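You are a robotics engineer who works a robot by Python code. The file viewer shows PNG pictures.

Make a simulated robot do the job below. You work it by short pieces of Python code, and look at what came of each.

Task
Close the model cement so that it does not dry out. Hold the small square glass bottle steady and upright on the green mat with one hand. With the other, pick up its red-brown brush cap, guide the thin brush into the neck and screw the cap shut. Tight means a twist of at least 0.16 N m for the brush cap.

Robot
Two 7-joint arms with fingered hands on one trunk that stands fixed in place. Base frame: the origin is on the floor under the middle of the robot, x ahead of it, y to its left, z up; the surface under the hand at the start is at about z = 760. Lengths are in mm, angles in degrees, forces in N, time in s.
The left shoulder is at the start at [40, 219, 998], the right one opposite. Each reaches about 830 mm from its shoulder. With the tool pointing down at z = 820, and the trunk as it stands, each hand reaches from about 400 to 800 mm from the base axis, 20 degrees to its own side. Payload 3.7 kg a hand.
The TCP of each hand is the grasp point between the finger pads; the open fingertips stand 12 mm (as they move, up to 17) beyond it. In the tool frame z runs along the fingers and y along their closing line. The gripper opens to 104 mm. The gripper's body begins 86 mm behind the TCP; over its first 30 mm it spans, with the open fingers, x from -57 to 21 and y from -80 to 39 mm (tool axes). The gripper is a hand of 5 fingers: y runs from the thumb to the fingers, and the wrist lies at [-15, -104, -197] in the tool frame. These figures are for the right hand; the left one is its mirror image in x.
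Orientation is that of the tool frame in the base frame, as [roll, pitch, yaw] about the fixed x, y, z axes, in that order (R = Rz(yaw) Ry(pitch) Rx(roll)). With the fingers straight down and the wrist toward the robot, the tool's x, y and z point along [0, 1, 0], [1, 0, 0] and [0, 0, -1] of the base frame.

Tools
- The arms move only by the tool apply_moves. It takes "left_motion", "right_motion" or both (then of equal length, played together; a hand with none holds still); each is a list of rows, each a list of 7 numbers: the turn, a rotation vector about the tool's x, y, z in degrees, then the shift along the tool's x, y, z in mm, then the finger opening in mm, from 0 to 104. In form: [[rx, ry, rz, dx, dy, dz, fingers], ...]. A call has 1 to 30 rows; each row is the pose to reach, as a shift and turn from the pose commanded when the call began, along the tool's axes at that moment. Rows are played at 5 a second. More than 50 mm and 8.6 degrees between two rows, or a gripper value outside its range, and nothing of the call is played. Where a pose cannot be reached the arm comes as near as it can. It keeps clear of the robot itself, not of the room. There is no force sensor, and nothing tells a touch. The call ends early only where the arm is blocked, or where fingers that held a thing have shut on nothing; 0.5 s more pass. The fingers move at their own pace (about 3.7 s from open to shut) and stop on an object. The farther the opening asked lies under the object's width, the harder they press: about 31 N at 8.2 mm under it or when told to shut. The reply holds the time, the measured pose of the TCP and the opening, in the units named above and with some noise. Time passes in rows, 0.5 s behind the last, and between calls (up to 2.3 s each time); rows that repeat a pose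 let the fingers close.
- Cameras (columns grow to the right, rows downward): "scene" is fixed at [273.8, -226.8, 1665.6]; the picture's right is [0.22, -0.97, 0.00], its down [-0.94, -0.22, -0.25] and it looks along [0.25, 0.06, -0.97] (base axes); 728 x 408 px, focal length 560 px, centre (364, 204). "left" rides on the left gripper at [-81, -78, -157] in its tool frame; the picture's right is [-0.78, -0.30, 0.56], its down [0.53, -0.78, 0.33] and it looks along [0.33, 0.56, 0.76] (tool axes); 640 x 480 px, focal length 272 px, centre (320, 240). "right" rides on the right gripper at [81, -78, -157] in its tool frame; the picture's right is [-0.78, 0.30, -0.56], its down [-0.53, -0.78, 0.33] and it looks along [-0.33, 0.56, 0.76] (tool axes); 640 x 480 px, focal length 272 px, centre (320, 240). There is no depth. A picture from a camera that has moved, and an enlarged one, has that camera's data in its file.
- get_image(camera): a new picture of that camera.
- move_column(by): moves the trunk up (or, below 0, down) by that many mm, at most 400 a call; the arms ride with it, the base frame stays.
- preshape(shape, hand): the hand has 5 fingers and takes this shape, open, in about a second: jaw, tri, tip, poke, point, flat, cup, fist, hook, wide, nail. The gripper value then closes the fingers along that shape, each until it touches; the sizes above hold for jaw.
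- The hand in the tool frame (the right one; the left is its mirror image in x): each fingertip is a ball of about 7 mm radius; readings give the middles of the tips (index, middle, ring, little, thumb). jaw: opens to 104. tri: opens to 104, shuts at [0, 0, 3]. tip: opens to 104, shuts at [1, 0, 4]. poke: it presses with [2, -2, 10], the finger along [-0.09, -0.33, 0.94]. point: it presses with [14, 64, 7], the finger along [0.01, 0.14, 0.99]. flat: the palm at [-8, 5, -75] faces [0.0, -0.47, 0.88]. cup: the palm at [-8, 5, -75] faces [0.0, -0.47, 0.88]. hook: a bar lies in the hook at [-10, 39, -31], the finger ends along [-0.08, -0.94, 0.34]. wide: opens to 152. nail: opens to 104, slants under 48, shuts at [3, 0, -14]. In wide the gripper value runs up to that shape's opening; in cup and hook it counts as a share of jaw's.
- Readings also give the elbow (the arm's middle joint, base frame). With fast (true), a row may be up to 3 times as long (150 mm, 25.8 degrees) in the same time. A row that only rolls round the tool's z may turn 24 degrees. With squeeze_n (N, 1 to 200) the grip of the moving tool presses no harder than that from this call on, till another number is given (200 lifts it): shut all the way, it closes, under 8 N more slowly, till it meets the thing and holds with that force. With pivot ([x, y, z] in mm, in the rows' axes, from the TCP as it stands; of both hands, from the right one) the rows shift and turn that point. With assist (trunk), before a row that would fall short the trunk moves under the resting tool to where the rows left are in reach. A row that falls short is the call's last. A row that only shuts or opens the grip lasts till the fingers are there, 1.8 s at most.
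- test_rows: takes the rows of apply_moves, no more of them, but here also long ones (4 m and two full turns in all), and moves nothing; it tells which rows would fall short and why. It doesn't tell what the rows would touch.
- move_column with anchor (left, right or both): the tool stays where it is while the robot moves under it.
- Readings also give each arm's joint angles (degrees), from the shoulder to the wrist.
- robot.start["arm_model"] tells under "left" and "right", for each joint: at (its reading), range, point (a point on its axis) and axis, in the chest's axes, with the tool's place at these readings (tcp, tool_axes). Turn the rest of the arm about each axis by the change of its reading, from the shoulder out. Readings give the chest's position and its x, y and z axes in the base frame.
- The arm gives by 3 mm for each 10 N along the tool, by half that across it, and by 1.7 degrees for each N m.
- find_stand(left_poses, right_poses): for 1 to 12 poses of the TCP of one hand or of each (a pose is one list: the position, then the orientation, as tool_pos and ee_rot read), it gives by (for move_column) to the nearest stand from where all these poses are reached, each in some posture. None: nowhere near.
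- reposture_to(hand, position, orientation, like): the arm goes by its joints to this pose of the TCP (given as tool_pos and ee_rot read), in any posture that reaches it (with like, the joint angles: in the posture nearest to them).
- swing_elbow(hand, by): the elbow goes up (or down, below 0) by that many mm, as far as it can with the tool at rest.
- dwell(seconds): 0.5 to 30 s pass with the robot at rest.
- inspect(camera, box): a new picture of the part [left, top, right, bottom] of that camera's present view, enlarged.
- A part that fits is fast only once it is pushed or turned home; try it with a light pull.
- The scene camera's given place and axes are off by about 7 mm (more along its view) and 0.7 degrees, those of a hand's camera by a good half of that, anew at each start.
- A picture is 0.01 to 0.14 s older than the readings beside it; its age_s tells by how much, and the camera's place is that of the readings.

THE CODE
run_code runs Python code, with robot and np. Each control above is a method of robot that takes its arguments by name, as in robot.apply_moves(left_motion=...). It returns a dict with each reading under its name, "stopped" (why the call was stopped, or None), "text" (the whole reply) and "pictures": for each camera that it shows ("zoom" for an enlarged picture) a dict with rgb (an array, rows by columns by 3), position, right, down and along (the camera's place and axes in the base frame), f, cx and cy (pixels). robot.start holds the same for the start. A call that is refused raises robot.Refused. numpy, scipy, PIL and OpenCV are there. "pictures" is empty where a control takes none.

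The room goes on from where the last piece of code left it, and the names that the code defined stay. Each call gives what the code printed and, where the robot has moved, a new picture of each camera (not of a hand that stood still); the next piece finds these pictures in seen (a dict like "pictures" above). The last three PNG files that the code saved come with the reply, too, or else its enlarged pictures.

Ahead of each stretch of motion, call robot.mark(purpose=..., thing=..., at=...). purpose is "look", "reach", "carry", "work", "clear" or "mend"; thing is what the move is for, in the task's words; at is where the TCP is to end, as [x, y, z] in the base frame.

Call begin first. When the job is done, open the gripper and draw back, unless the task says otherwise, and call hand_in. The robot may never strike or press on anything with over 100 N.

Request:
begin()

```text
The code runs in /workdir/runs/start0.
time: 0.0
left_tool_pos: [587.0, 53.2, 1018.4]
left_ee_rot: [-179.9, -0.1, 90.1]
left_finger_gap: 103.4
left_shape: jaw
left_fingertips: [[-5.8, 57.4, 2.4], [11.5, 59.3, 4.2], [28.8, 59.8, -0.1], [43.2, 57.0, -19.4], [0.5, -58.6, 1.5]]
left_joint angles: [95.8, 11.1, -53.7, 72.4, 50.7, -104.6, 46.0]
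left_elbow: [355.4, 262.5, 1040.6]
right_tool_pos: [385.2, -382.2, 1040.3]
right_ee_rot: [-179.9, -0.1, 90.0]
right_finger_gap: 103.9
right_shape: jaw
right_fingertips: [[5.7, 58.1, 3.2], [-11.6, 58.8, 3.5], [-28.8, 59.6, -0.6], [-42.6, 56.7, -19.1], [0.0, -59.1, 2.1]]
right_joint angles: [11.8, 113.1, 19.9, 109.9, 107.6, -76.7, 26.8]
right_elbow: [31.9, -507.9, 1128.3]
trunk travel left (down, up): [-234.0, 237.0]
chest position: [1.2, -2.1, 997.6]
chest axes: [[1.0, -0.0002, -0.0011], [0.0002, 1.0, 0.0017], [0.0011, -0.0017, 1.0]]
at 0 s; pictures: scene, right, left
```

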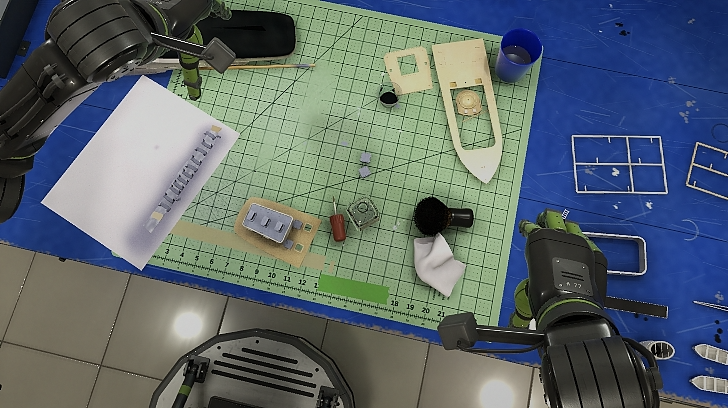

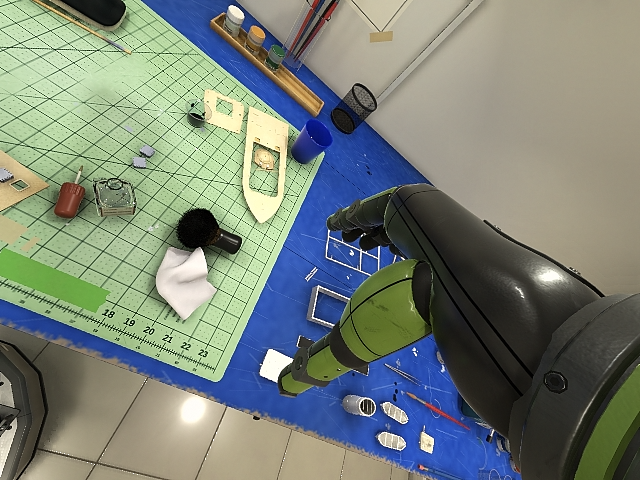

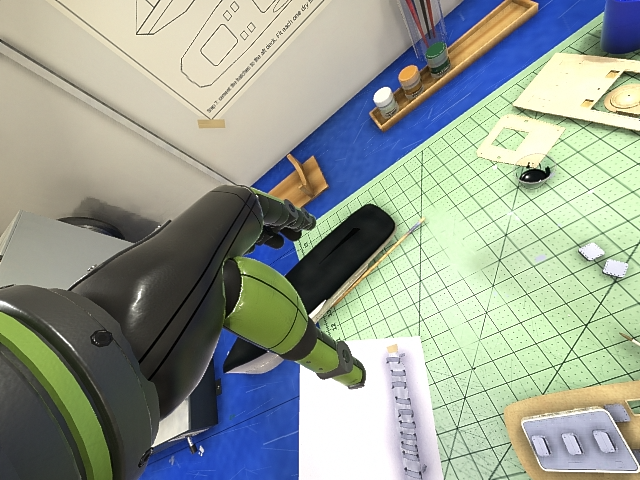

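```python
import numpy as np, json
from PIL import Image
print(robot.start.keys())
print(robot.start['arm_model'])
for c,p in robot.start['pictures'].items():
    print(c,{k:v for k,v in p.items() if k!='rgb'})
z1=robot.inspect(camera='scene',box=[310,180,400,255])
z2=robot.inspect(camera='right',box=[40,150,160,240])
for z in (z1,z2):
    print(z['text']); print({k:v for k,v in z['pictures']['zoom'].items() if k!='rgb'}, z['pictures']['zoom']['rgb'].shape)
```

```text
dict_keys(['stopped', 'text', 'time', 'left_tool_pos', 'left_ee_rot', 'left_finger_gap', 'left_shape', 'left_fingertips', 'left_joint angles', 'left_elbow', 'right_tool_pos', 'right_ee_rot', 'right_finger_gap', 'right_shape', 'right_fingertips', 'right_joint angles', 'right_elbow', 'trunk travel left (down, up)', 'chest position', 'chest axes', 'pictures', 'arm_model'])
{'left': {'at': [95.83, 11.12, -53.73, 72.44, 50.75, -104.65, 46.05], 'range': [[-66.0, 170.0], [-23.0, 147.0], [-147.0, 147.0], [2.0, 144.0], [-164.0, 164.0], [-115.0, 115.0], [-172.0, 172.0]], 'point': [[38.9, 152.3, 0.4], [38.9, 220.8, 0.3], [131.8, 239.2, 9.8], [350.4, 266.2, 44.2], [404.5, 209.5, 99.4], [480.9, 71.1, 220.5], [514.0, 71.1, 176.6]], 'axis': [[0.0, -1.0, 0.0017], [-0.1026, 0.0016, 0.9947], [-0.9761, -0.1929, -0.1004], [0.1962, -0.5818, -0.7893], [-0.384, 0.695, -0.6078], [-0.5745, -0.6952, -0.432], [-0.6022, 0.0016, 0.7983]], 'slides': [False, False, False, False, False, False, False], 'tcp': [585.5, 55.7, 23.3], 'tool_axes': [[-0.0004, 1.0, -0.0023], [1.0, 0.0004, 0.0005], [0.0005, -0.0023, -1.0]]}, 'right': {'at': [11.78, 113.12, 19.95, 109.92, 107.56, -76.68, 26.85], 'range': [[-66.0, 170.0], [-23.0, 147.0], [-147.0, 147.0], [2.0, 144.0], [-164.0, 164.0], [-115.0, 115.0], [-172.0, 172.0]], 'point': [[38.9, -149.0, 0.9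], [38.9, -217.5, 1.0], [31.3, -304.9, 37.7], [30.5, -506.3, 133.4], [112.8, -481.5, 175.7], [278.4, -393.9, 243.1], [311.5, -394.0, 199.2]], 'axis': [[0.0, -1.0, 0.0017], [-0.9787, -0.0003, -0.2052], [-0.0806, -0.9191, 0.3858], [-0.5113, 0.3704, 0.7755], [0.8319, 0.4399, 0.3384], [0.36, -0.8918, 0.2741], [0.6027, -0.002, -0.798]], 'slides': [False, False, False, False, False, False, False], 'tcp': [383.0, -379.4, 45.9], 'tool_axes': [[0.0004, 1.0, -0.0022], [1.0, -0.0004, 0.001], [0.001, -0.0022, -1.0]]}}
scene {'position': array([ 273.8, -226.8, 1665.6]), 'right': array([ 0.2226, -0.9749,  0.    ]), 'down': array([-0.9428, -0.2153, -0.2545]), 'along': array([ 0.2481,  0.0567, -0.9671]), 'f': 560.5, 'cx': 364.0, 'cy': 204.0, 'age_s': 0.1}
right {'position': array([ 308.3, -301.2, 1198.6]), 'right': array([ 0.2956, -0.7774,  0.5553]), 'down': array([-0.7781, -0.5332, -0.3322]), 'along': array([ 0.5543, -0.3339, -0.7624]), 'f': 271.8, 'cx': 320.0, 'cy': 240.0, 'age_s': 0.032}
left {'position': array([ 510.2,  -28. , 1175.4]), 'right': array([-0.2979, -0.7756, -0.5565]), 'down': array([-0.7765,  0.536 , -0.3312]), 'along': array([ 0.5552,  0.3335, -0.762 ]), 'f': 271.8, 'cx': 320.0, 'cy': 240.0, 'age_s': 0.034}
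5.44 times; it has an f, cx and cy of its own
{'position': array([ 273.8, -226.8, 1665.6]), 'right': array([ 0.2226, -0.9749,  0.    ]), 'down': array([-0.9428, -0.2153, -0.2545]), 'along': array([ 0.2481,  0.0567, -0.9671]), 'f': 3049.0, 'cx': 413.0, 'cy': 130.6, 'age_s': 0.1} (408, 728, 3)
5.33 times; it has an f, cx and cy of its own
{'position': array([ 308.3, -301.2, 1198.6]), 'right': array([ 0.2956, -0.7774,  0.5553]), 'down': array([-0.7781, -0.5332, -0.3322]), 'along': array([ 0.5543, -0.3339, -0.7624]), 'f': 1449.8, 'cx': 1493.3, 'cy': 480.0, 'age_s': 0.032} (480, 640, 3)
at 0 s; pictures: 002_zoom.png, 003_zoom.png
```

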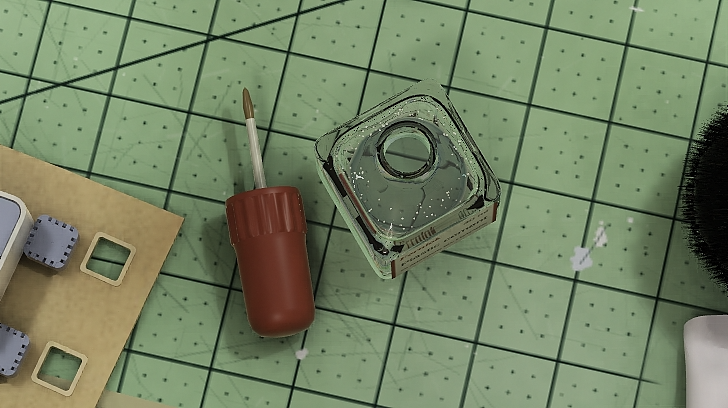

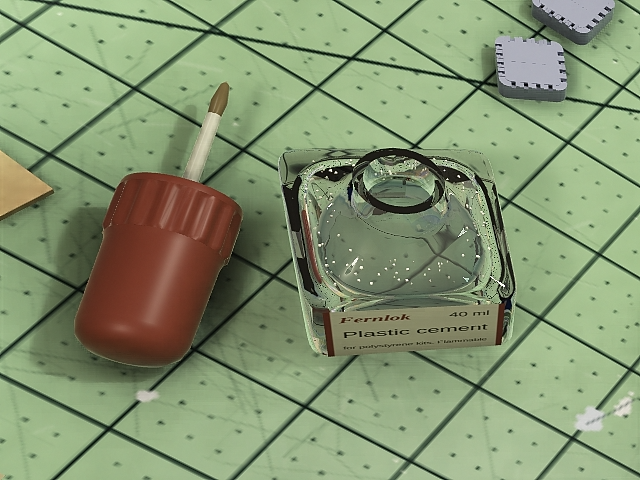

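```python
from scipy.spatial.transform import Rotation as Rot
def ray(p,u,v):
    d=p['right']*(u-p['cx'])/p['f']+p['down']*(v-p['cy'])/p['f']+p['along']
    return np.array(p['position'],float),d/np.linalg.norm(d)
def onz(p,u,v,z):
    o,d=ray(p,u,v); return o+d*(z-o[2])/d[2]
def proj(p,X):
    X=np.array(X,float)-p['position']; z=X@p['along']
    return np.array([p['cx']+p['f']*(X@p['right'])/z,p['cy']+p['f']*(X@p['down'])/z]).T
def tri(*obs):
    A=np.zeros((3,3));b=np.zeros(3);rs=[]
    for p,u,v in obs:
        o,d=ray(p,u,v);M=np.eye(3)-np.outer(d,d);A+=M;b+=M@o;rs.append((o,M))
    X=np.linalg.solve(A,b)
    return X,[round(float(np.linalg.norm(M@(X-o))),1) for o,M in rs]
np.set_printoptions(precision=2,suppress=True,linewidth=160)
S=z1['pictures']['zoom'];Rr=z2['pictures']['zoom']
for n,a,b in [('neck',(406,150),(398,181)),('tip',(246,88),(225,82)),('brushbase',(250,119),(214,113)),('capend',(283,330),(128,352)),('lab bl',(393,278),(328,356)),('lab br',(496,221),(503,345)),('lab tl',(391,261),(324,310)),('lab tr',(498,202),(507,304)),('spot',(301,354),(147,397)),('spot2',(582,260),(588,419))]:
    print(n,tri((S,*a),(Rr,*b)),onz(S,*a,762),onz(Rr,*b,762))
z3=robot.inspect(camera='left',box=[520,220,640,360])
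z4=robot.inspect(camera='scene',box=[220,130,480,310])
```

```text
neck (array([ 486.3 , -173.56,  802.07]), [3.4, 3.4]) [ 499.15 -173.1   762.  ] [ 501.01 -158.71  762.  ]
tip (array([ 502.32, -119.23,  766.81]), [4.3, 4.3]) [ 507.38 -120.73  762.  ] [ 500.49 -115.33  762.  ]
brushbase (array([ 493.23, -122.94,  766.94]), [4.0, 4.0]) [ 498.07 -124.26  762.  ] [ 491.58 -119.19  762.  ]
capend (array([ 431.85, -148.24,  763.72]), [4.3, 4.3]) [ 436.34 -149.47  762.  ] [ 428.1  -146.42  762.  ]
lab bl (array([ 457.32, -175.71,  752.22]), [4.4, 4.4]) [ 459.3  -178.19  762.  ] [ 450.07 -176.71  762.  ]
lab br (array([ 484.67, -202.33,  745.  ]), [3.4, 3.4]) [ 483.52 -204.76  762.  ] [ 475.29 -204.21  762.  ]
lab tl (array([ 457.19, -175.7 ,  780.  ]), [3.7, 3.7]) [ 464.29 -176.42  762.  ] [ 460.06 -168.65  762.  ]
lab tr (array([ 484.39, -202.4 ,  772.49]), [3.2, 3.2]) [ 489.45 -204.07  762.  ] [ 486.01 -198.11  762.  ]
spot (array([ 427.48, -154.41,  753.34]), [4.6, 4.6]) [ 430.41 -156.46  762.  ] [ 420.78 -156.07  762.  ]
spot2 (array([ 479.5 , -230.63,  740.58]), [3.6, 3.6]) [ 477.48 -232.78  762.  ] [ 468.74 -231.85  762.  ]
at 0 s; pictures: 004_zoom.png, 005_zoom.png
```

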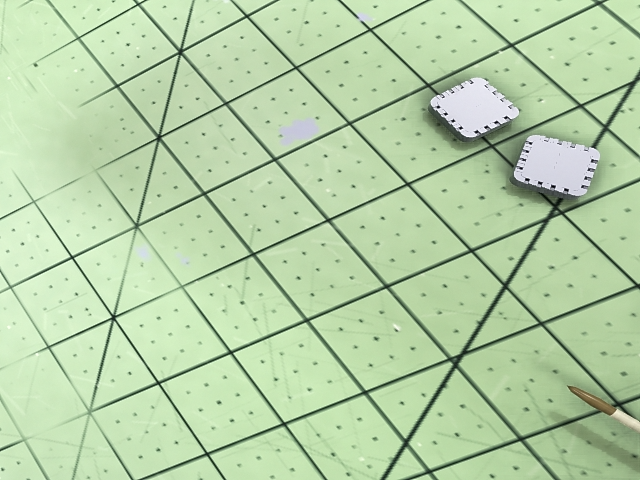

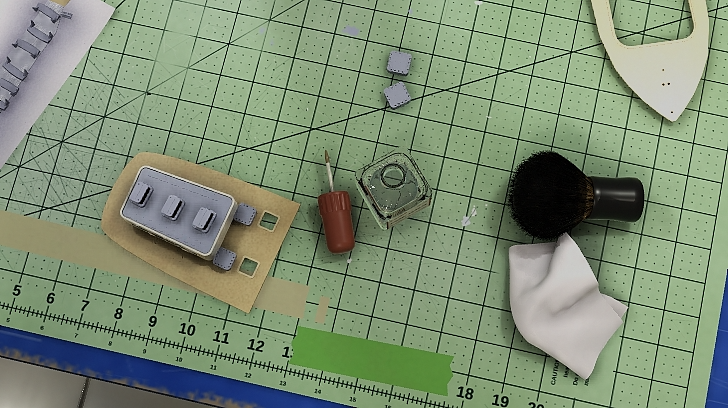

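```python
import cv2, time
SZ={'scene':(728,408),'left':(640,480),'right':(640,480)}
def mosaic(cam,n=4):
    W,H=SZ[cam]; out=np.zeros((H*n,W*n,3),np.uint8); P=None; ps=[]
    for j in range(n):
        for i in range(n):
            z=robot.inspect(camera=cam,box=[i*W//n,j*H//n,(i+1)*W//n,(j+1)*H//n])['pictures']['zoom']
            out[j*H:(j+1)*H,i*W:(i+1)*W]=z['rgb']; ps.append(z)
            if P is None: P=dict(z)
    P['rgb']=out
    for k in ('position','right','down','along'): P[k]=np.mean([p[k] for p in ps],0)
    P['sd']=np.std([p['position'] for p in ps],0)
    return P
t=time.time()
M0={c:mosaic(c,4) for c in SZ}
print(time.time()-t)
for c,p in M0.items(): print(c,{k:v for k,v in p.items() if k!='rgb'})
def rect(p,x0,x1,y0,y1,z,s):
    xs=np.arange(x1,x0,-1/s); ys=np.arange(y1,y0,-1/s)
    X,Y=np.meshgrid(xs,ys,indexing='ij')
    Pw=np.stack([X.ravel(),Y.ravel(),np.full(X.size,z)],1)
    uv=proj(p,Pw).reshape(X.shape+(2,)).astype(np.float32)-0.5
    return cv2.remap(p['rgb'],uv[...,0],uv[...,1],cv2.INTER_LINEAR)
for c in M0:
    Image.fromarray(rect(M0[c],300,750,-400,100,762,2)).save(f'rect_{c}.png')
```

```text
25.86031460762024
scene {'position': array([ 273.8, -226.8, 1665.6]), 'right': array([ 0.22, -0.97,  0.  ]), 'down': array([-0.94, -0.22, -0.25]), 'along': array([ 0.25,  0.06, -0.97]), 'f': 2241.9, 'cx': 1456.0, 'cy': 816.0, 'age_s': 0.1, 'sd': array([0., 0., 0.])}
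left {'position': array([ 510.2,  -28. , 1175.4]), 'right': array([-0.3 , -0.78, -0.56]), 'down': array([-0.78,  0.54, -0.33]), 'along': array([ 0.56,  0.33, -0.76]), 'f': 1087.4, 'cx': 1280.0, 'cy': 960.0, 'age_s': 0.034, 'sd': array([0., 0., 0.])}
right {'position': array([ 308.3, -301.2, 1198.6]), 'right': array([ 0.3 , -0.78,  0.56]), 'down': array([-0.78, -0.53, -0.33]), 'along': array([ 0.55, -0.33, -0.76]), 'f': 1087.4, 'cx': 1280.0, 'cy': 960.0, 'age_s': 0.032, 'sd': array([0., 0., 0.])}
at 0 s; pictures: rect_scene.png, rect_left.png, rect_right.png
```

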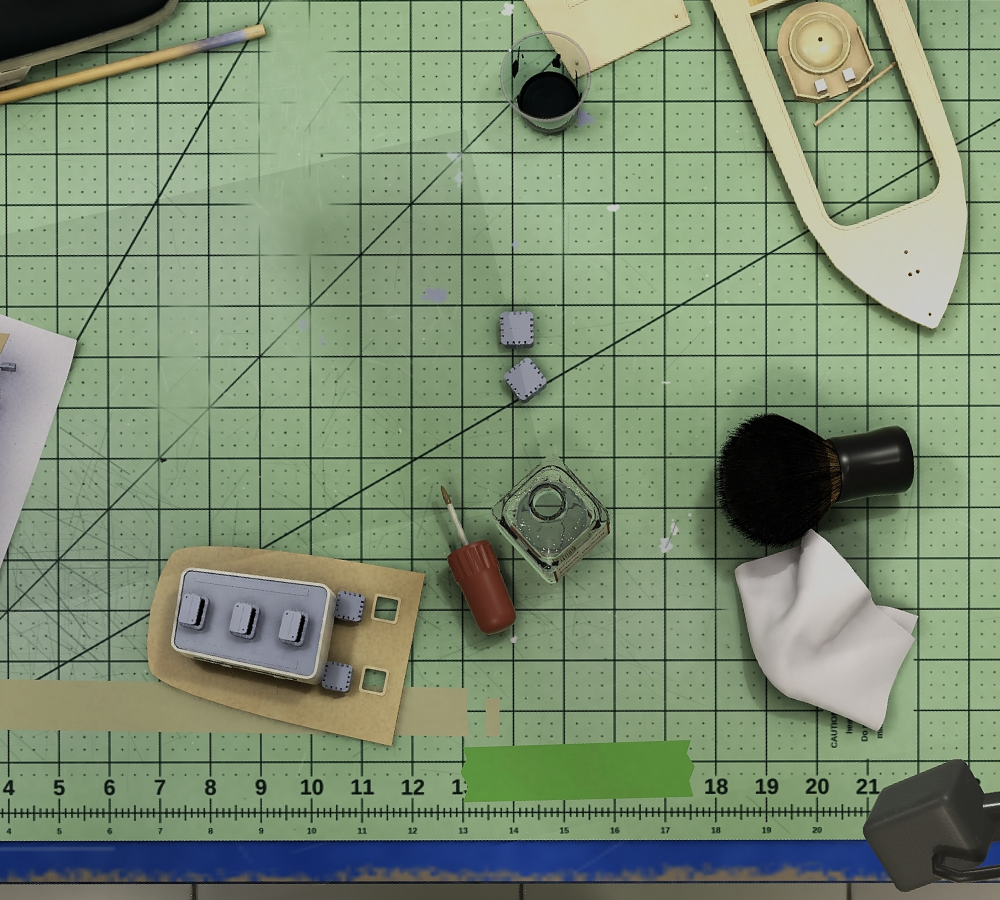

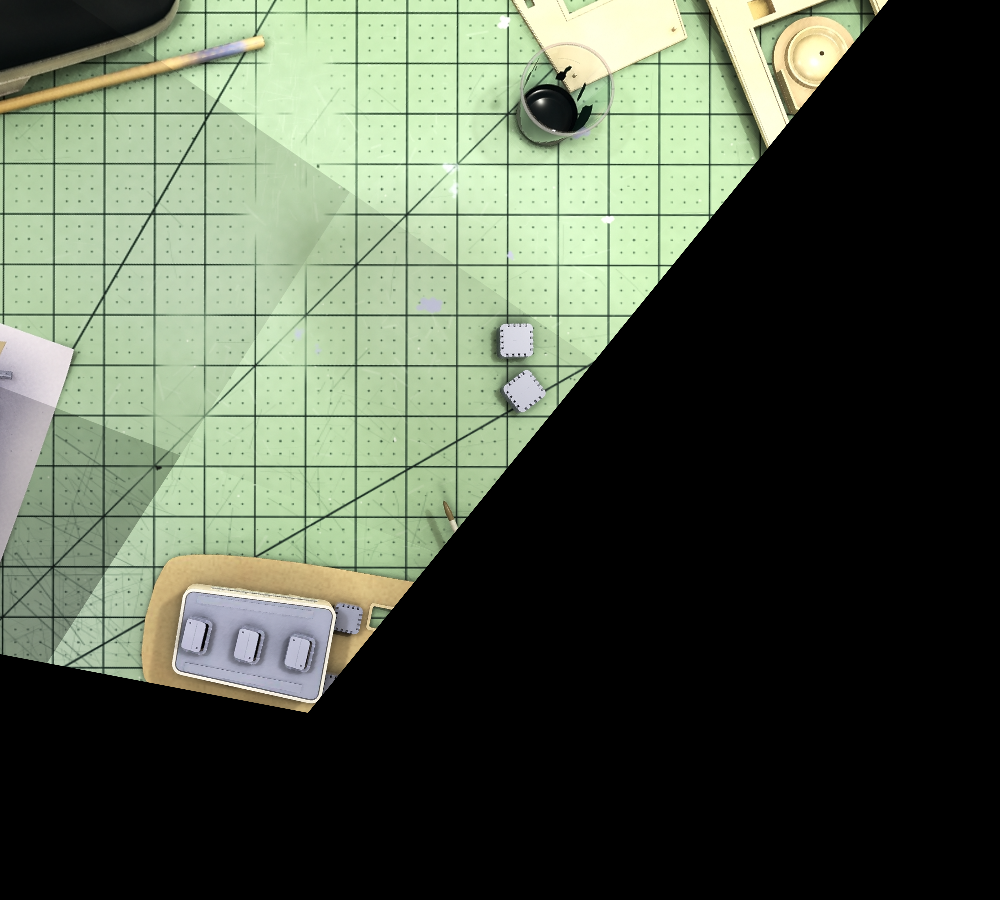

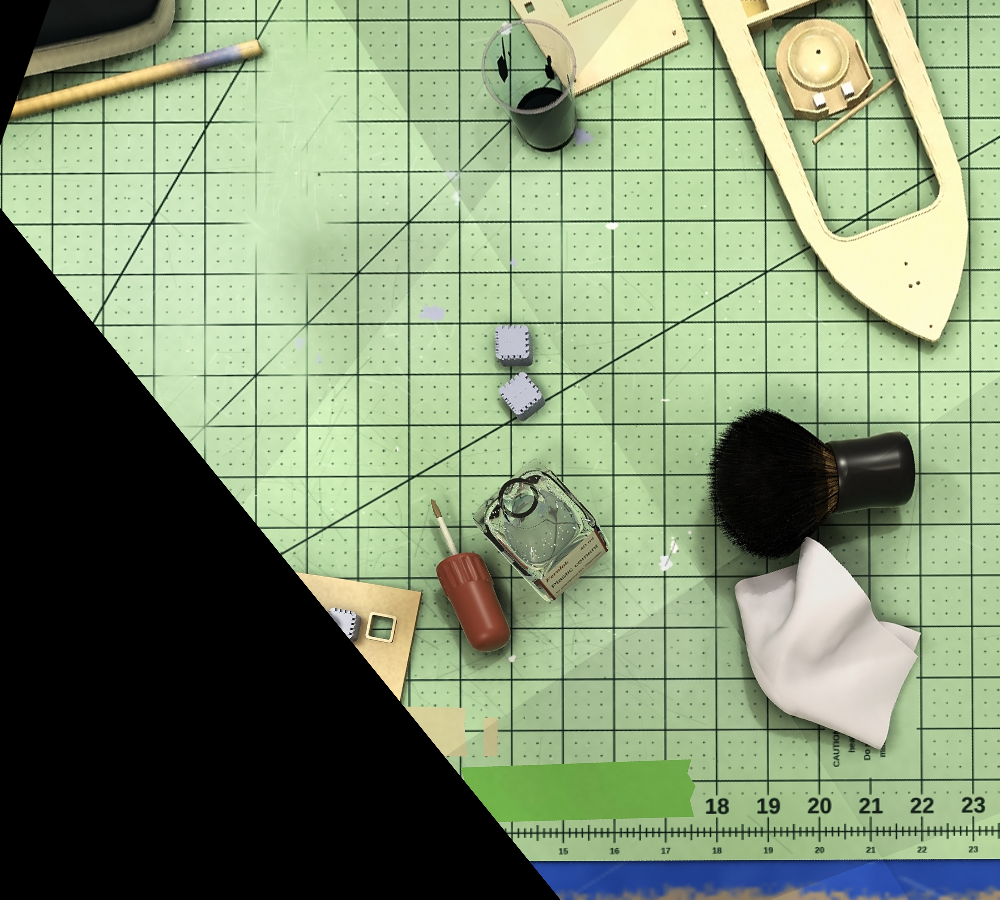

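```python
from scipy.optimize import least_squares
from scipy import ndimage as ndi
G0=np.array([541.0,-155.0,762.0]); GS=25.4
def camR(p):
    R=np.stack([p['right'],p['down'],p['along']],1); U,_,Vt=np.linalg.svd(R); return U@Vt
def setpose(p,R,o):
    q=dict(p); q['position']=np.array(o,float); q['right'],q['down'],q['along']=R[:,0].copy(),R[:,1].copy(),R[:,2].copy(); return q
def nodes(p,search=9,s=4):
    g=cv2.cvtColor(p['rgb'],cv2.COLOR_RGB2GRAY).astype(np.float32); H,W=g.shape
    h=7; a=np.arange(-h*s,h*s+1)/s
    T=-np.maximum(np.exp(-a[:,None]**2/(2*.45**2)),np.exp(-a[None,:]**2/(2*.45**2))).astype(np.float32)
    b=np.arange(-(h+search)*s,(h+search)*s+1)/s; out=[]
    for i in range(-7,13):
        for j in range(-14,10):
            X=G0+[GS*i,-GS*j,0]
            if (X-p['position'])@p['along']<40: continue
            c=proj(p,X)
            if not(20<c[0]<W-20 and 20<c[1]<H-20): continue
            A,B=np.meshgrid(b,b,indexing='ij')
            uv=proj(p,np.stack([X[0]+A.ravel(),X[1]+B.ravel(),np.full(A.size,X[2])],1)).reshape(A.shape+(2,)).astype(np.float32)-.5
            im=cv2.remap(g,uv[...,0],uv[...,1],cv2.INTER_LINEAR)
            r=cv2.matchTemplate(im,T,cv2.TM_CCOEFF_NORMED); k=np.unravel_index(r.argmax(),r.shape)
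            if r[k]<.72 or min(k)==0 or max(k)==r.shape[0]-1: continue
            f=lambda m,z,pl:0.5*(m-pl)/(m-2*z+pl)
            d=np.array([k[0]+f(r[k[0]-1,k[1]],r[k],r[k[0]+1,k[1]]),k[1]+f(r[k[0],k[1]-1],r[k],r[k[0],k[1]+1])])/s-search
            out.append((X,proj(p,X+[d[0],d[1],0])))
    return np.array([o[0] for o in out]),np.array([o[1] for o in out])
def gridfit(p,search=9,verbose=True):
    q=p
    for se in (search,2):
        X,uv=nodes(q,se); R0=camR(q);o0=q['position']
        mk=lambda x:setpose(p,Rot.from_rotvec(x[:3]).as_matrix()@R0,o0+x[3:])
        r=least_squares(lambda x:(proj(mk(x),X)-uv).ravel(),np.zeros(6),loss='soft_l1',f_scale=.5,x_scale=[.002]*3+[1]*3)
        q=mk(r.x)
    if verbose: print(len(X),'nodes; med res',np.median(np.abs(r.fun)).round(2),'dpos',q['position']-p['position'],'drot',Rot.from_matrix(camR(q)@camR(p).T).as_rotvec(degrees=True))
    q['nodes']=(X,uv)
    return q
F0={c:gridfit(M0[c]) for c in M0}
def like(p,q): return setpose(p,camR(q),q['position'])
S2=like(S,F0['scene']);R2=like(Rr,F0['right']);L2=like(z3['pictures']['zoom'],F0['left'])
for n,a,b in [('neck',(406,150),(398,181)),('tip',(246,88),(225,82)),('brushbase',(250,119),(214,113)),('lab bl',(393,278),(328,356)),('lab br',(496,221),(503,345)),('lab tl',(391,261),(324,310)),('lab tr',(498,202),(507,304)),('spot',(301,354),(147,397)),('spot2',(582,260),(588,419))]:
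    print(n,tri((S2,*a),(R2,*b)))
print(tri((S2,246,88),(R2,225,82),(L2,568,387)),tri((S2,250,119),(R2,214,113),(L2,613,411)))
za=robot.inspect(camera='scene',box=[325,190,385,245])['pictures']['zoom']
zb=robot.inspect(camera='right',box=[88,172,143,222])['pictures']['zoom']
zc=robot.inspect(camera='right',box=[45,162,100,222])['pictures']['zoom']
for z in (za,zb,zc): print(z['f'],z['cx'],z['cy'])
```

```text
230 nodes; med res 0.03 dpos [ 0.89 -2.6   4.69] drot [ 0.25  0.48 -0.07]
158 nodes; med res 0.04 dpos [-1.9  -1.39  3.12] drot [ 0.08 -0.05  0.13]
187 nodes; med res 0.03 dpos [ 0.26  1.73 -4.21] drot [ 0.06 -0.45 -0.27]
neck (array([ 480.88, -175.18,  813.63]), [0.0, 0.0])
tip (array([ 498.25, -120.83,  775.  ]), [0.2, 0.2])
brushbase (array([ 489.25, -124.48,  775.21]), [0.1, 0.1])
lab bl (array([ 452.63, -177.01,  764.82]), [0.2, 0.2])
lab br (array([ 477.23, -203.88,  764.4 ]), [0.2, 0.2])
lab tl (array([ 452.52, -177.07,  791.79]), [0.2, 0.2])
lab tr (array([ 477.26, -203.92,  789.91]), [0.2, 0.2])
spot (array([ 424.76, -154.95,  760.29]), [0.0, 0.0])
spot2 (array([ 470.58, -231.61,  765.39]), [0.2, 0.2])
(array([ 498.61, -120.47,  773.91]), [0.3, 0.2, 0.1]) (array([ 489.57, -124.31,  774.48]), [0.2, 0.1, 0.2])
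4157.8 430.8 103.9
2609.6 2283.2 652.8
2174.7 2300.0 624.0
at 0 s; pictures: 054_zoom.png, 055_zoom.png, 056_zoom.png
```

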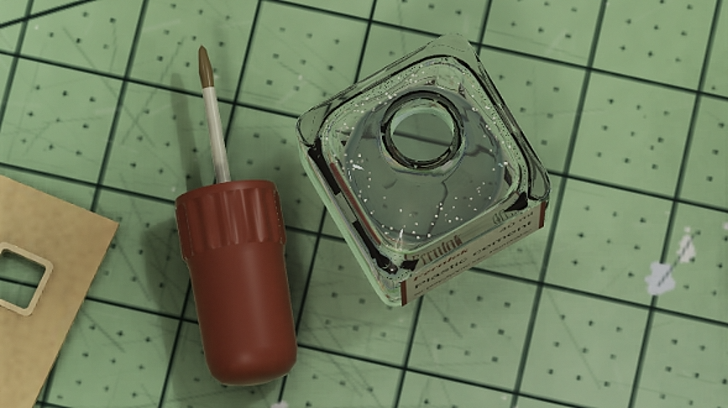

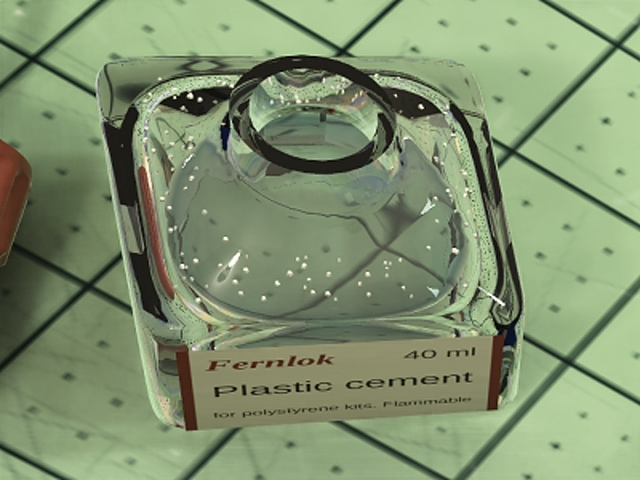

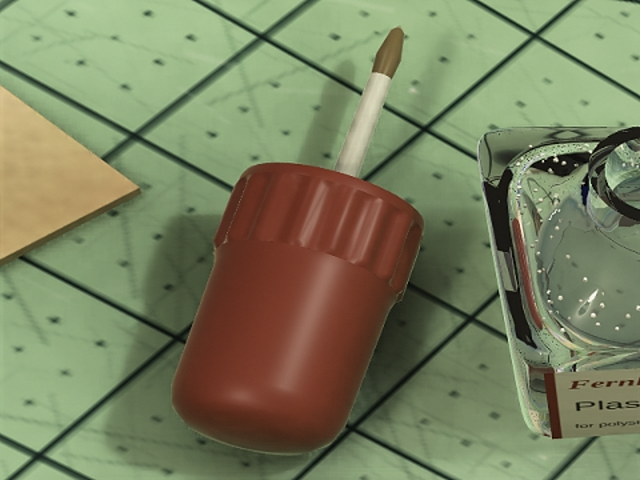

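```python
ZA=like(za,F0['scene']);ZB=like(zb,F0['right']);ZC=like(zc,F0['right'])
def unit(v): v=np.array(v,float); return v/np.linalg.norm(v)
def circle(c,ax,r,n=120):
    ax=unit(ax);u=unit(np.cross(ax,[.3,.5,.81]));v=np.cross(ax,u);t=np.linspace(0,2*np.pi,n)
    return np.array(c)+r*(np.outer(np.cos(t),u)+np.outer(np.sin(t),v))
def hulld(P,pts):
    h=cv2.convexHull(P.astype(np.float32)*1.0)[:,0].astype(float)
    idx=cv2.convexHull(P.astype(np.float32),returnPoints=False)[:,0]; h=P[idx]
    e=np.roll(h,-1,0)-h; L=np.linalg.norm(e,axis=1); k=L>1e-3; n=np.stack([e[k,1],-e[k,0]],1)/L[k,None]; h=h[k]
    if ((h-h.mean(0))*n).sum()<0: n=-n
    return np.array([((q-h)*n).sum(1).max() for q in np.array(pts,float)])
def draw(p,curves,col=(255,255,0)):
    im=p['rgb'].copy()
    for c in curves:
        cv2.polylines(im,[np.round((proj(p,c)-.5)*16).astype(np.int32)],False,col,1,cv2.LINE_AA,4)
    return im
# neck
nA=[(380,131),(421,90),(462,131),(421,172)]; nB=[(229,108),(306,55),(400,122),(322,175)]
r=least_squares(lambda x:np.r_[hulld(proj(ZA,circle(x[:3],[0,0,1],x[3])),nA),hulld(proj(ZB,circle(x[:3],[0,0,1],x[3])),nB)],[481,-175,813,8]);print('neck',r.x,r.fun)
NECK=r.x[:3]
# cap
def capcurves(m,a,x):  # m mouth centre, a axis toward brush
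    R1,L1,R2_,R3,L,rr=x
    cs=[circle(m,a,R1-.5),circle(m-a*.7,a,R1),circle(m-a*L1,a,R1)]
    bs=[circle(m-a*L1,a,R2_)]+[circle(m-a*(L-rr+rr*np.sin(t)),a,R3-rr+rr*np.cos(t)) for t in np.linspace(0,np.pi/2,7)]
    return cs,bs
kA=[(176,205),(182,255),(278,195),(286,240),(225,182)]; bA=[(192,285),(203,350),(287,275),(297,345),(253,385),(215,379),(290,371)]
kC=[(236,184),(215,243),(423,225),(405,292),(280,162),(350,175),(400,196)]; bC=[(205,295),(177,380),(385,318),(351,410),(280,453),(225,444),(180,420),(330,443)]
TIP=np.array([498.6,-120.5,774.2])
def f(x):
    m=x[:3];a=unit(TIP-m);cs,bs=capcurves(m,a,x[3:])
    return np.r_[hulld(proj(ZA,np.vstack(cs)),kA),hulld(proj(ZA,np.vstack(bs)),bA),hulld(proj(ZC,np.vstack(cs)),kC),hulld(proj(ZC,np.vstack(bs)),bC)]
r=least_squares(f,[468,-133,774,12,13,11,10,42,5]);print(r.x,r.fun)
CM=r.x[:3];CA=unit(TIP-CM);CD=r.x[3:];print(CA,np.degrees(np.arctan2(CA[1],CA[0])),np.linalg.norm(TIP-CM))
def box(c,yaw,w,z0,z1):
    R=Rot.from_euler('z',yaw,degrees=True).as_matrix(); q=np.array([[1,1,0],[1,-1,0],[-1,-1,0],[-1,1,0],[1,1,0]])*w/2
    b=q@R.T+[c[0],c[1],0]
    return [b+[0,0,z0],b+[0,0,z1]]+[np.array([k+[0,0,z0],k+[0,0,z1]]) for k in b[:4]]
cs,bs=capcurves(CM,CA,CD)
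cur=cs+bs[:2]+bs[-1:]+box(NECK,42.6,43,762,799)+[circle(NECK,[0,0,1],8.6),circle(NECK,[0,0,1],6.6),circle(NECK-[0,0,11],[0,0,1],8.6)]
for n,p in zip('abc',(ZA,ZB,ZC)): Image.fromarray(draw(p,cur)).save(f'o{n}.png')
```

```text
neck [ 481.14 -175.39  813.42    8.92] [ 0.49 -0.93 -2.42  1.48 -0.25 -0.1   1.61 -0.77]
[ 467.35 -133.4   773.11   11.48   12.62   10.57    9.98   42.74    5.11] [-1.17  0.79 -0.39  0.52 -0.09  0.54  1.51  0.45  0.59  0.43  0.11 -0.22  0.73 -0.63 -2.2   1.42  0.31  0.06  0.98 -0.22 -1.47 -0.51  0.87 -1.33  0.23  1.39
 -0.97]
[0.92 0.38 0.03] 22.440162031570377 33.82331763517076
at 0 s; pictures: oa.png, ob.png, oc.png
```

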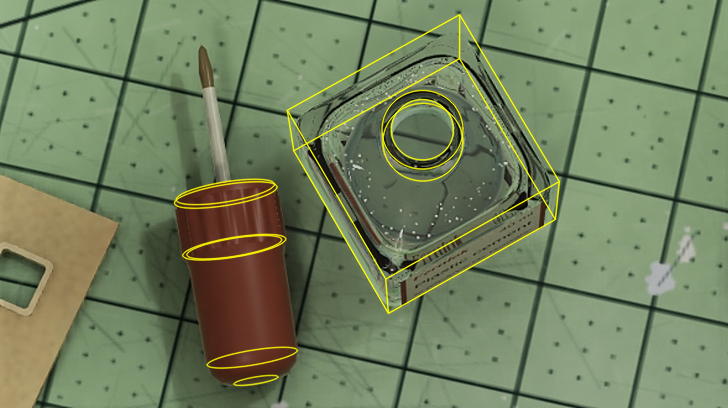

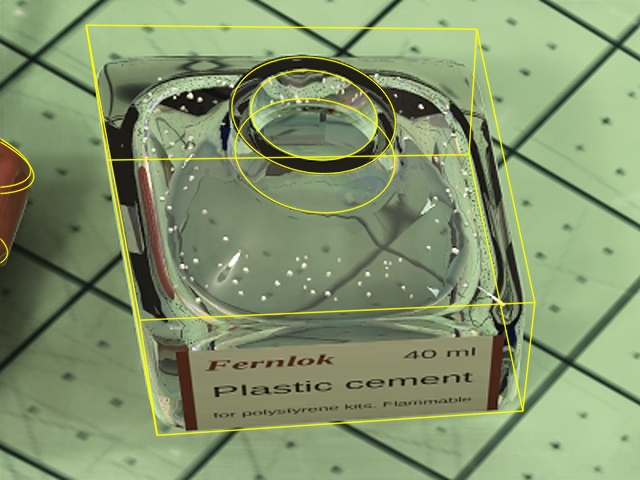

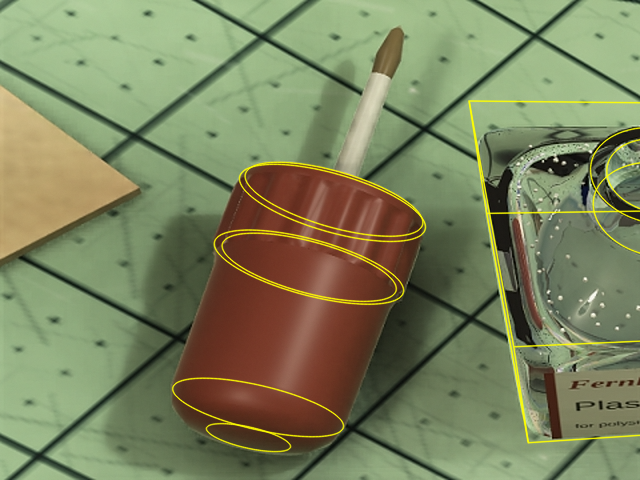

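```python
def Rz(a): return Rot.from_euler('z',a,degrees=True).as_matrix()
def Ry(a): return Rot.from_euler('y',a,degrees=True).as_matrix()
def Rx(a): return Rot.from_euler('x',a,degrees=True).as_matrix()
RD=np.array([[0,1,0],[1,0,0],[0,0,-1.]]).T
def ori(yaw,lean=0): return Rz(yaw)@RD@Ry(lean)   # yaw = azimuth of tool y; lean>0: z tips toward +x tool
def pose(r,h): return np.array(r[h+'_tool_pos'],float),Rot.from_euler('xyz',r[h+'_ee_rot'],degrees=True).as_matrix()
def row(P0,P,g):
    return [*Rot.from_matrix(P0[1].T@P[1]).as_rotvec(degrees=True),*(P0[1].T@(P[0]-P0[0])),g]
def rows(P0,Ps,g):
    gs=np.broadcast_to(g,len(Ps)); return [[float(v) for v in row(P0,P,k)] for P,k in zip(Ps,gs)]
AM=robot.start['arm_model']
def fk(h,q,chest=None):
    m=AM[h];R=np.eye(3);t=np.zeros(3);pts=[]
    chest=np.array(robot.start['chest position']) if chest is None else chest
    for i in range(7):
        p=np.array(m['point'][i]);pts.append(R@p+t+chest)
        Ri=Rot.from_rotvec(unit(m['axis'][i])*np.radians(q[i]-m['at'][i])).as_matrix()
        t=t+R@(p-Ri@p);R=R@Ri
    return R@np.array(m['tcp'])+t+chest,R@np.array(m['tool_axes']).T,np.array(pts)
def ik(h,P,q0,chest=None,wm=.02):
    rg=np.array(AM[h]['range']);mid=rg.mean(1);hw=(rg[:,1]-rg[:,0])/2
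    def f(q):
        p,R,_=fk(h,q,chest); return np.r_[p-P[0],4*Rot.from_matrix(R.T@P[1]).as_rotvec(degrees=True),.02*(q-q0),wm*20*((q-mid)/hw)**4]
    r=least_squares(f,np.clip(q0,rg[:,0]+.1,rg[:,1]-.1),bounds=(rg[:,0],rg[:,1]),max_nfev=40);return r.x,np.linalg.norm(r.fun[:6])
def interp(A,B,n):
    rv=Rot.from_matrix(A[1].T@B[1]).as_rotvec()
    return [(A[0]+(B[0]-A[0])*s,A[1]@Rot.from_rotvec(rv*s).as_matrix()) for s in np.arange(1,n+1)/n]
PL=pose(robot.start,'left');PR=pose(robot.start,'right')
GC=CM-CA*29; print(GC)
def sim(h,P0,Ps,q,chest=None):
    for P in Ps:
        for Q in interp(P0,P,5): q,e=ik(h,Q,q,chest)
        P0=P; pts=fk(h,q,chest)[2]; print(q.round(0),round(e,1),'elbow',pts[3].round(0),'wrist',pts[5].round(0))
for lean in (55,):
    al=90-lean
    seq=[(GC+[0,0,70],ori(-67.5,lean)),(GC,ori(-67.5,lean)),(GC+[0,0,70],ori(-67.5,lean)),(NECK+[0,0,80],ori(50,-al))]+[(NECK+[0,0,22],ori(y,-al)) for y in range(50,-171,-30)]
    print(robot.test_rows(left_motion=rows(PL,seq,40))['text'])
    sim('left',PL,seq,np.array(robot.start['left_joint angles']))
HB=np.array([NECK[0],NECK[1],782.])
seqR=[(HB-80*ori(42.6,50)[:,2],ori(42.6,50)),(HB,ori(42.6,50))]
print(robot.test_rows(right_motion=rows(PR,seqR,70))['text'])
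sim('right',PR,seqR,np.array(robot.start['right_joint angles']))
```

```text
[ 440.56 -144.47  772.17]
left hand would fall short: row 10, 11, 12 (row 10: the arm is stretched; short by 1.0 mm and 19.0 degrees; no clear posture reaches the last pose from here; with assist the robot looks for a place from which the rows are in reach)
left fingertips at the last pose, as now bent (base frame): [[424.0, -189.0, 838.0], [427.0, -202.0, 827.0], [432.0, -217.0, 821.0], [443.0, -238.0, 828.0], [536.0, -154.0, 835.0]]
[ 91.  -5. -97. 108.  27. -89.  30.] 0.0 elbow [ 354.  169. 1004.] wrist [ 259. -107.  968.]
[  84.   -6. -105.  105.   18.  -87.   34.] 0.0 elbow [351. 165. 960.] wrist [ 259. -106.  898.]
[ 90.  -5. -96. 108.  26. -90.  29.] 0.0 elbow [354. 170. 997.] wrist [ 259. -107.  968.]
[  85.  -17.  -76.   83.   32. -115.  142.] 0.0 elbow [338. 109. 975.] wrist [ 318. -175. 1046.]
[  84.  -15.  -86.   84.   35. -109.  150.] 0.0 elbow [340. 117. 966.] wrist [ 318. -175.  988.]
[ 85.   0. -87.  97.  37. -85. 130.] 0.0 elbow [356. 199. 971.] wrist [340. -93. 988.]
[ 84.  10. -85.  96.  51. -57.  96.] 0.0 elbow [354. 256. 969.] wrist [400. -34. 988.]
[ 81.   9. -78.  78.  88. -50.  37.] 0.0 elbow [353. 249. 950.] wrist [482. -12. 988.]
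[ 80.  -7. -68.  44. 109. -75. -14.] 0.0 elbow [350. 164. 952.] wrist [563. -34. 988.]
[ 90. -23. -90.  10. 137. -94. -51.] 37.0 elbow [324.  76. 996.] wrist [581. -65. 995.]
[  91.  -23.  -90.   17.  132. -104.  -69.] 86.8 elbow [ 324.   76. 1004.] wrist [ 561.  -97. 1010.]
[  93.  -23.  -90.   27.  122. -112.  -90.] 120.7 elbow [ 324.   76. 1014.] wrist [ 526. -136. 1026.]
right hand would fall short: row 1, 2 (row 1: joint 1, 5 at its end (1 is at the shoulder); short by 42.0 mm and 9.0 degrees; another posture of the arm reaches the last pose; with assist the robot looks for a place from which the rows are in reach)
right fingertips at the last pose, as now bent (base frame): [[519.0, -132.0, 786.0], [527.0, -138.0, 772.0], [536.0, -149.0, 762.0], [551.0, -168.0, 762.0], [436.0, -214.0, 782.0]]
[-66. 129.  49.  77. 164. -59. -28.] 49.3 elbow [ 237. -458. 1073.] wrist [ 512. -390.  993.]
[-66. 128.  44.  91. 164. -45. -29.] 50.4 elbow [ 234. -462. 1070.] wrist [ 474. -347.  947.]
at 0 s; pictures: scene
```

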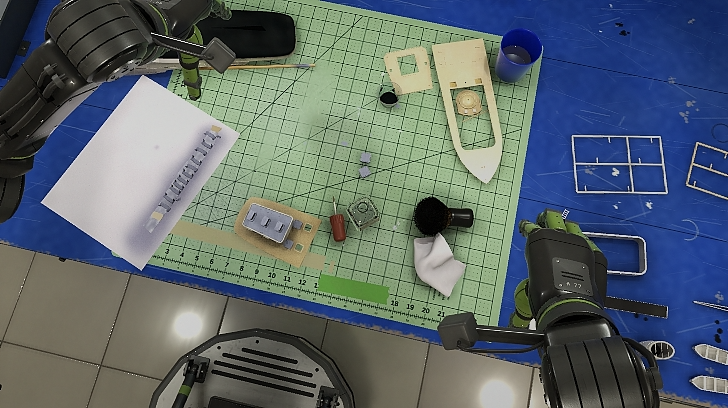

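```python
GC=CM-CA*32
qR=np.array(robot.start['right_joint angles']);qL=np.array(robot.start['left_joint angles'])
lean=50;al=42
seq=[(GC+[0,0,70],ori(112.4,-lean)),(GC,ori(112.4,-lean)),(GC+[0,0,70],ori(112.4,-lean)),(NECK+[0,0,80],ori(100,al))]+[(NECK+[0,0,22],ori(y,al)) for y in range(100,-81,-30)]
print(robot.test_rows(right_motion=rows(PR,seq,40))['text'])
sim('right',PR,seq,qR)
seqL=[(HB-80*ori(-47.4,-50)[:,2],ori(-47.4,-50)),(HB,ori(-47.4,-50))]
print(robot.test_rows(left_motion=rows(PL,seqL,70))['text'])
sim('left',PL,seqL,qL)
rng=np.random.default_rng(0);rg=np.array(AM['right']['range']);sol=[]
for k in range(40):
    q,e=ik('right',seq[0],rng.uniform(rg[:,0],rg[:,1]))
    if e<.5: sol.append(q)
for q in sorted(sol,key=lambda q:fk('right',q)[2][3][2]): print(q.round(0),fk('right',q)[2][3].round(0))
```

```text
right hand would fall short: row 4, 5, 6, 7, 10, 11 (row 4: joint 1, 2 at its end (1 is at the shoulder); short by 18.0 mm and 24.0 degrees; another posture of the arm reaches the last pose; with assist the robot looks for a place from which the rows are in reach)
right fingertips at the last pose, as now bent (base frame): [[497.0, -231.0, 838.0], [485.0, -234.0, 826.0], [470.0, -237.0, 818.0], [446.0, -239.0, 822.0], [472.0, -117.0, 835.0]]
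[ -60.  111.   51.  125.  130.  -21. -106.] 0.0 elbow [ 159. -509. 1054.] wrist [ 347. -296.  980.]
[ -66.  116.   42.  123.  153.  -10. -137.] 0.0 elbow [ 184. -499. 1047.] wrist [ 347. -296.  910.]
[ -50.  115.   38.  125.  145.  -17. -120.] 0.0 elbow [ 163. -500. 1083.] wrist [ 347. -296.  980.]
[-66. 147.  54.  65. 164. -96. -62.] 59.0 elbow [ 296. -379. 1100.] wrist [ 570. -284. 1056.]
[-66. 147.  47.  70. 164. -88. -67.] 69.2 elbow [ 296. -380. 1098.] wrist [ 559. -282. 1015.]
[-66. 140.  49.  75. 164. -72. -46.] 41.2 elbow [ 277. -411. 1090.] wrist [ 541. -313. 1008.]
[-66. 128.  49.  88. 164. -49. -29.] 4.9 elbow [ 234. -460. 1071.] wrist [ 489. -350.  977.]
[-49. 122.  31. 110. 151. -14.   2.] 0.0 elbow [ 186. -482. 1102.] wrist [ 403. -334.  972.]
[-34. 147.   6. 129. 164.  26.  25.] 3.6 elbow [ 206. -390. 1209.] wrist [ 334. -278.  970.]
[-38. 147.   1. 136. 164.  48.  39.] 79.6 elbow [ 220. -392. 1196.] wrist [ 292. -284.  933.]
[-43. 147.  -4. 140. 164.  63.  54.] 162.0 elbow [ 234. -393. 1181.] wrist [ 259. -290.  907.]
every row is in reach
left fingertips at the last pose, as now bent (base frame): [[515.0, -222.0, 786.0], [524.0, -216.0, 773.0], [535.0, -208.0, 762.0], [550.0, -189.0, 763.0], [440.0, -133.0, 782.0]]
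[ 64.  -2. -39.  54.  85. -76.   6.] 0.0 elbow [331. 197. 871.] wrist [574.  52. 949.]
[ 56.  -2. -45.  63.  82. -68.  10.] 0.0 elbow [310. 194. 831.] wrist [529.  10. 897.]
[  28.    5.   13.  125. -114.  115.   87.] [ 204. -252.  728.]
[ 25.  21.   4. 125.  76. -98. -87.] [ 183. -337.  740.]
[ 25.  37.  -6. 125.  83. -82. -84.] [ 168. -408.  777.]
[ 29.  49. -16. 125.  89. -68. -83.] [ 158. -457.  823.]
[ 29.  50. -17. 125. -91.  67.  97.] [ 158. -460.  828.]
[ 39.  62. -34. 125.  96. -53. -84.] [ 152. -496.  889.]
[ 59.  70. -58. 125. -77.  41.  94.] [ 152. -512.  944.]
[ 68.  72. -69. 125. -74.  38.  92.] [ 152. -515.  962.]
[ 72.  72. -73. 125. -73.  36.  92.] [ 152. -515.  968.]
[ 94.  73. -99. 125. -66.  29.  87.] [ 154. -516. 1005.]
[ 104.   72. -110.  125.  -62.   26.   84.] [ 155. -515. 1021.]
[-66. 110.  58. 125. -56.  23.  79.] [ 157. -512. 1040.]
[ -66.  110.   58.  125.  124.  -23. -101.] [ 157. -512. 1040.]
[-63. 110.  55. 125. -54.  22.  78.] [ 158. -511. 1046.]
[-63. 111.  54. 125. -53.  22.  77.] [ 158. -511. 1047.]
[-47. 117.  34. 125. -27.  16.  54.] [ 164. -496. 1093.]
[ 133.   63. -146.  125.  -27.   15.   53.] [ 164. -496. 1093.]
[ 134.   62. -147.  125.  -23.   15.   50.] [ 165. -495. 1097.]
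[ -38.  126.   21.  125. -164.  -14. -166.] [ 173. -473. 1137.]
[ -38.  127.   20.  125. -158.  -15. -172.] [ 174. -469. 1143.]
[133. -23. 146. 125. -78. -94. 143.] [ 268. -106. 1189.]
[133. -23. 146. 125. 102.  94. -37.] [ 268. -106. 1189.]
[134. -22. 147. 125. -79. -92. 143.] [ 266. -112. 1195.]
[134. -22. 147. 125. -79. -92. 143.] [ 266. -113. 1195.]
[134. -22. 147. 125. 101.  92. -37.] [ 266. -113. 1195.]
[134. -22. 147. 125. 101.  92. -37.] [ 266. -113. 1195.]
[134. -22. 147. 125. 101.  92. -37.] [ 266. -113. 1195.]
[134. -22. 147. 125. 101.  92. -37.] [ 266. -113. 1195.]
at 0 s; pictures: scene
```

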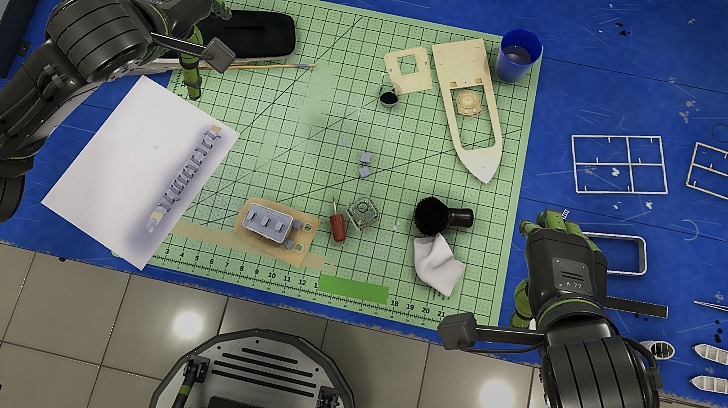

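```python
q1,e=ik('right',seq[0],np.array([60,70,-60,125,103,-41,-86.]));print(q1,e)
for s in np.linspace(0,1,9):
    p,R,pts=fk('right',qR+(q1-qR)*s); print(p.round(0),'z',R[:,2],'cam',(p+R@[81,-78,-157]).round(0),'elb',pts[3].round(0))
sim('right',seq[0],seq[1:],q1)
print('vertical')
for a in (0,15,25):
    print(a)
    s2=[(NECK+[0,0,22],ori(y,a)) for y in [60,90,120,150,180,120,90,60,30,0,-30,-60]]
    sim('right',seq[0],s2,q1)
zz=robot.inspect(camera='scene',box=[420,190,700,408])
zz=robot.inspect(camera='right',box=[240,160,540,410])
zz=robot.inspect(camera='scene',box=[0,0,260,160])
```

```text
[ 59.99  70.37 -59.55 125.28 103.3  -40.61 -86.54] 0.0003782163216629317
[ 384. -382. 1043.] z [ 0. -0. -1.] cam [ 306. -300. 1200.] elb [  32. -508. 1131.]
[ 388. -392. 1006.] z [ 0.02 -0.04 -1.  ] cam [ 292. -322. 1158.] elb [  28. -520. 1100.]
[ 395. -389.  968.] z [ 0.07 -0.07 -0.99] cam [ 280. -337. 1114.] elb [  31. -529. 1070.]
[ 406. -373.  933.] z [ 0.16 -0.08 -0.98] cam [ 272. -344. 1069.] elb [  39. -535. 1040.]
[ 419. -345.  902.] z [ 0.27 -0.07 -0.96] cam [ 269. -345. 1024.] elb [  54. -537. 1013.]
[ 431. -306.  877.] z [ 0.39 -0.03 -0.92] cam [ 272. -339.  981.] elb [  73. -536.  989.]
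[ 440. -258.  859.] z [ 0.52  0.04 -0.85] cam [ 280. -327.  942.] elb [  97. -531.  969.]
[ 443. -203.  848.] z [ 0.63  0.15 -0.76] cam [ 293. -308.  908.] elb [ 123. -523.  955.]
[ 438. -146.  842.] z [ 0.71  0.29 -0.64] cam [ 308. -283.  881.] elb [ 152. -513.  947.]
[ 51.  69. -64. 123. 100. -33. -94.] 0.0 elbow [ 146. -510.  925.] wrist [ 347. -296.  910.]
[ 59.  70. -59. 125. 103. -41. -86.] 0.0 elbow [ 152. -512.  946.] wrist [ 347. -296.  980.]
[ 102.   18. -122.   35.  164. -115.  -65.] 7.3 elbow [ 343. -300. 1053.] wrist [ 632. -254. 1032.]
[  95.   14. -126.   28.  164. -115.  -71.] 0.3 elbow [ 351. -283. 1016.] wrist [ 640. -253.  972.]
[  95.   38. -107.   59.  154.  -86.  -43.] 0.0 elbow [ 301. -401. 1017.] wrist [ 580. -322.  972.]
[  94.   57. -100.   86.  143.  -56.  -16.] 0.0 elbow [ 229. -475. 1008.] wrist [ 493. -352.  972.]
[ 102.   69. -110.  110.  110.  -29.   34.] 0.0 elbow [ 172. -508. 1020.] wrist [ 403. -334.  972.]
[  95.   70. -101.  129.   44.  -45.  114.] 0.0 elbow [ 165. -512. 1005.] wrist [ 334. -274.  972.]
[ 89.  56. -95. 136.  32. -86. 148.] 0.0 elbow [ 234. -471.  994.] wrist [ 304. -187.  972.]
[  89.   38.  -94.  127.   41. -115.  172.] 11.7 elbow [ 301. -400.  993.] wrist [ 327. -109.  975.]
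vertical
0
[ 77.  55. -66. 104.  94. -68. -13.] 0.0 elbow [ 234. -468.  962.] wrist [ 442. -273. 1033.]
[ 77.  48. -64.  90. 109. -82. -49.] 0.0 elbow [ 264. -441.  956.] wrist [ 496. -280. 1033.]
[ 81.  38. -67.  75. 116. -99. -78.] 0.0 elbow [ 299. -401.  965.] wrist [ 546. -258. 1033.]
[  87.   29.  -78.   63.  119. -113. -107.] 0.0 elbow [ 326. -358.  991.] wrist [ 579. -215. 1033.]
[ 101.   21. -105.   59.  128. -115. -140.] 0.0 elbow [ 338. -317. 1050.] wrist [ 586. -160. 1033.]
[ 102.   39. -103.   75.  137.  -85.  -89.] 0.0 elbow [ 293. -406. 1046.] wrist [ 546. -258. 1033.]
[ 102.   50. -102.   90.  129.  -66.  -59.] 0.0 elbow [ 256. -448. 1043.] wrist [ 496. -280. 1033.]
[ 107.   56. -106.  104.  109.  -50.  -18.] 0.0 elbow [ 226. -472. 1051.] wrist [ 442. -273. 1033.]
[ 110.   56. -108.  115.   79.  -52.   35.] 0.0 elbow [ 222. -473. 1059.] wrist [ 398. -241. 1033.]
[ 109.   50. -106.  120.   64.  -71.   76.] 0.0 elbow [ 247. -452. 1065.] wrist [ 377. -190. 1033.]
[ 109.   40. -105.  117.   66.  -91.  107.] 0.0 elbow [ 284. -409. 1076.] wrist [ 383. -136. 1033.]
[ 110.   30. -109.  106.   78. -103.  132.] 0.0 elbow [ 310. -360. 1092.] wrist [ 416.  -92. 1033.]
15
[ 78.  52. -68.  92. 109. -72. -18.] 0.0 elbow [ 247. -458.  962.] wrist [ 486. -299. 1022.]
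[ 80.  40. -68.  74. 117. -92. -49.] 0.0 elbow [ 291. -411.  963.] wrist [ 547. -280. 1022.]
[  86.   29.  -76.   59.  120. -109.  -76.] 0.0 elbow [ 327. -356.  982.] wrist [ 590. -233. 1022.]
[  98.   19. -103.   52.  131. -115. -108.] 0.0 elbow [ 344. -305. 1036.] wrist [ 604. -171. 1022.]
[ 106.   12. -121.   56.  132. -115. -137.] 0.0 elbow [ 344. -268. 1077.] wrist [ 586. -110. 1022.]
[ 104.   28. -114.   59.  146.  -97.  -88.] 0.0 elbow [ 324. -350. 1059.] wrist [ 590. -233. 1022.]
[ 103.   41. -107.   74.  141.  -78.  -60.] 0.0 elbow [ 287. -414. 1048.] wrist [ 547. -280. 1022.]
[ 105.   53. -107.   92.  129.  -57.  -28.] 0.0 elbow [ 242. -460. 1046.] wrist [ 486. -299. 1022.]
[ 111.   59. -113.  108.  101.  -43.   21.] 0.0 elbow [ 210. -482. 1057.] wrist [ 423. -284. 1022.]
[ 111.   59. -110.  120.   68.  -55.   76.] 0.0 elbow [ 211. -481. 1057.] wrist [ 377. -241. 1022.]
[ 109.   50. -107.  124.   58.  -79.  114.] 0.0 elbow [ 250. -450. 1063.] wrist [ 358. -180. 1022.]
[ 108.   37. -106.  118.   66.  -99.  144.] 0.0 elbow [ 294. -395. 1075.] wrist [ 372. -118. 1022.]
25
[ 77.  49. -69.  83. 117. -77. -21.] 0.0 elbow [ 257. -449.  958.] wrist [ 513. -314. 1008.]
[ 81.  35. -71.  63. 121. -99. -49.] 0.0 elbow [ 308. -387.  965.] wrist [ 578. -280. 1008.]
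[  90.   22.  -87.   46.  126. -115.  -78.] 0.0 elbow [ 342. -319.  998.] wrist [ 617. -217. 1008.]
[ 106.    5. -140.   41.  155. -115. -118.] 0.0 elbow [ 349. -237. 1071.] wrist [ 620. -144. 1008.]
[ 109.    4. -134.   53.  137. -115. -137.] 0.0 elbow [ 345. -225. 1089.] wrist [ 586.  -78. 1008.]
[ 104.   18. -127.   46.  157. -105.  -91.] 0.0 elbow [ 341. -300. 1062.] wrist [ 617. -217. 1008.]
[ 102.   35. -113.   63.  150.  -86.  -62.] 0.0 elbow [ 307. -385. 1049.] wrist [ 578. -280. 1008.]
[ 102.   50. -107.   83.  140.  -63.  -32.] 0.0 elbow [ 255. -450. 1040.] wrist [ 513. -314. 1008.]
[ 108.   60. -112.  103.  117.  -41.    9.] 0.0 elbow [ 206. -486. 1047.] wrist [ 439. -312. 1008.]
[ 111.   64. -113.  120.   71.  -44.   75.] 0.0 elbow [ 190. -495. 1048.] wrist [ 377. -272. 1008.]
[ 106.   56. -107.  128.   52.  -71.  119.] 0.0 elbow [ 225. -473. 1047.] wrist [ 342. -207. 1008.]
[ 104.   42. -104.  125.   56.  -98.  151.] 0.0 elbow [ 283. -416. 1054.] wrist [ 345. -133. 1008.]
at 0 s; pictures: 063_zoom.png, 064_zoom.png, 065_zoom.png
```

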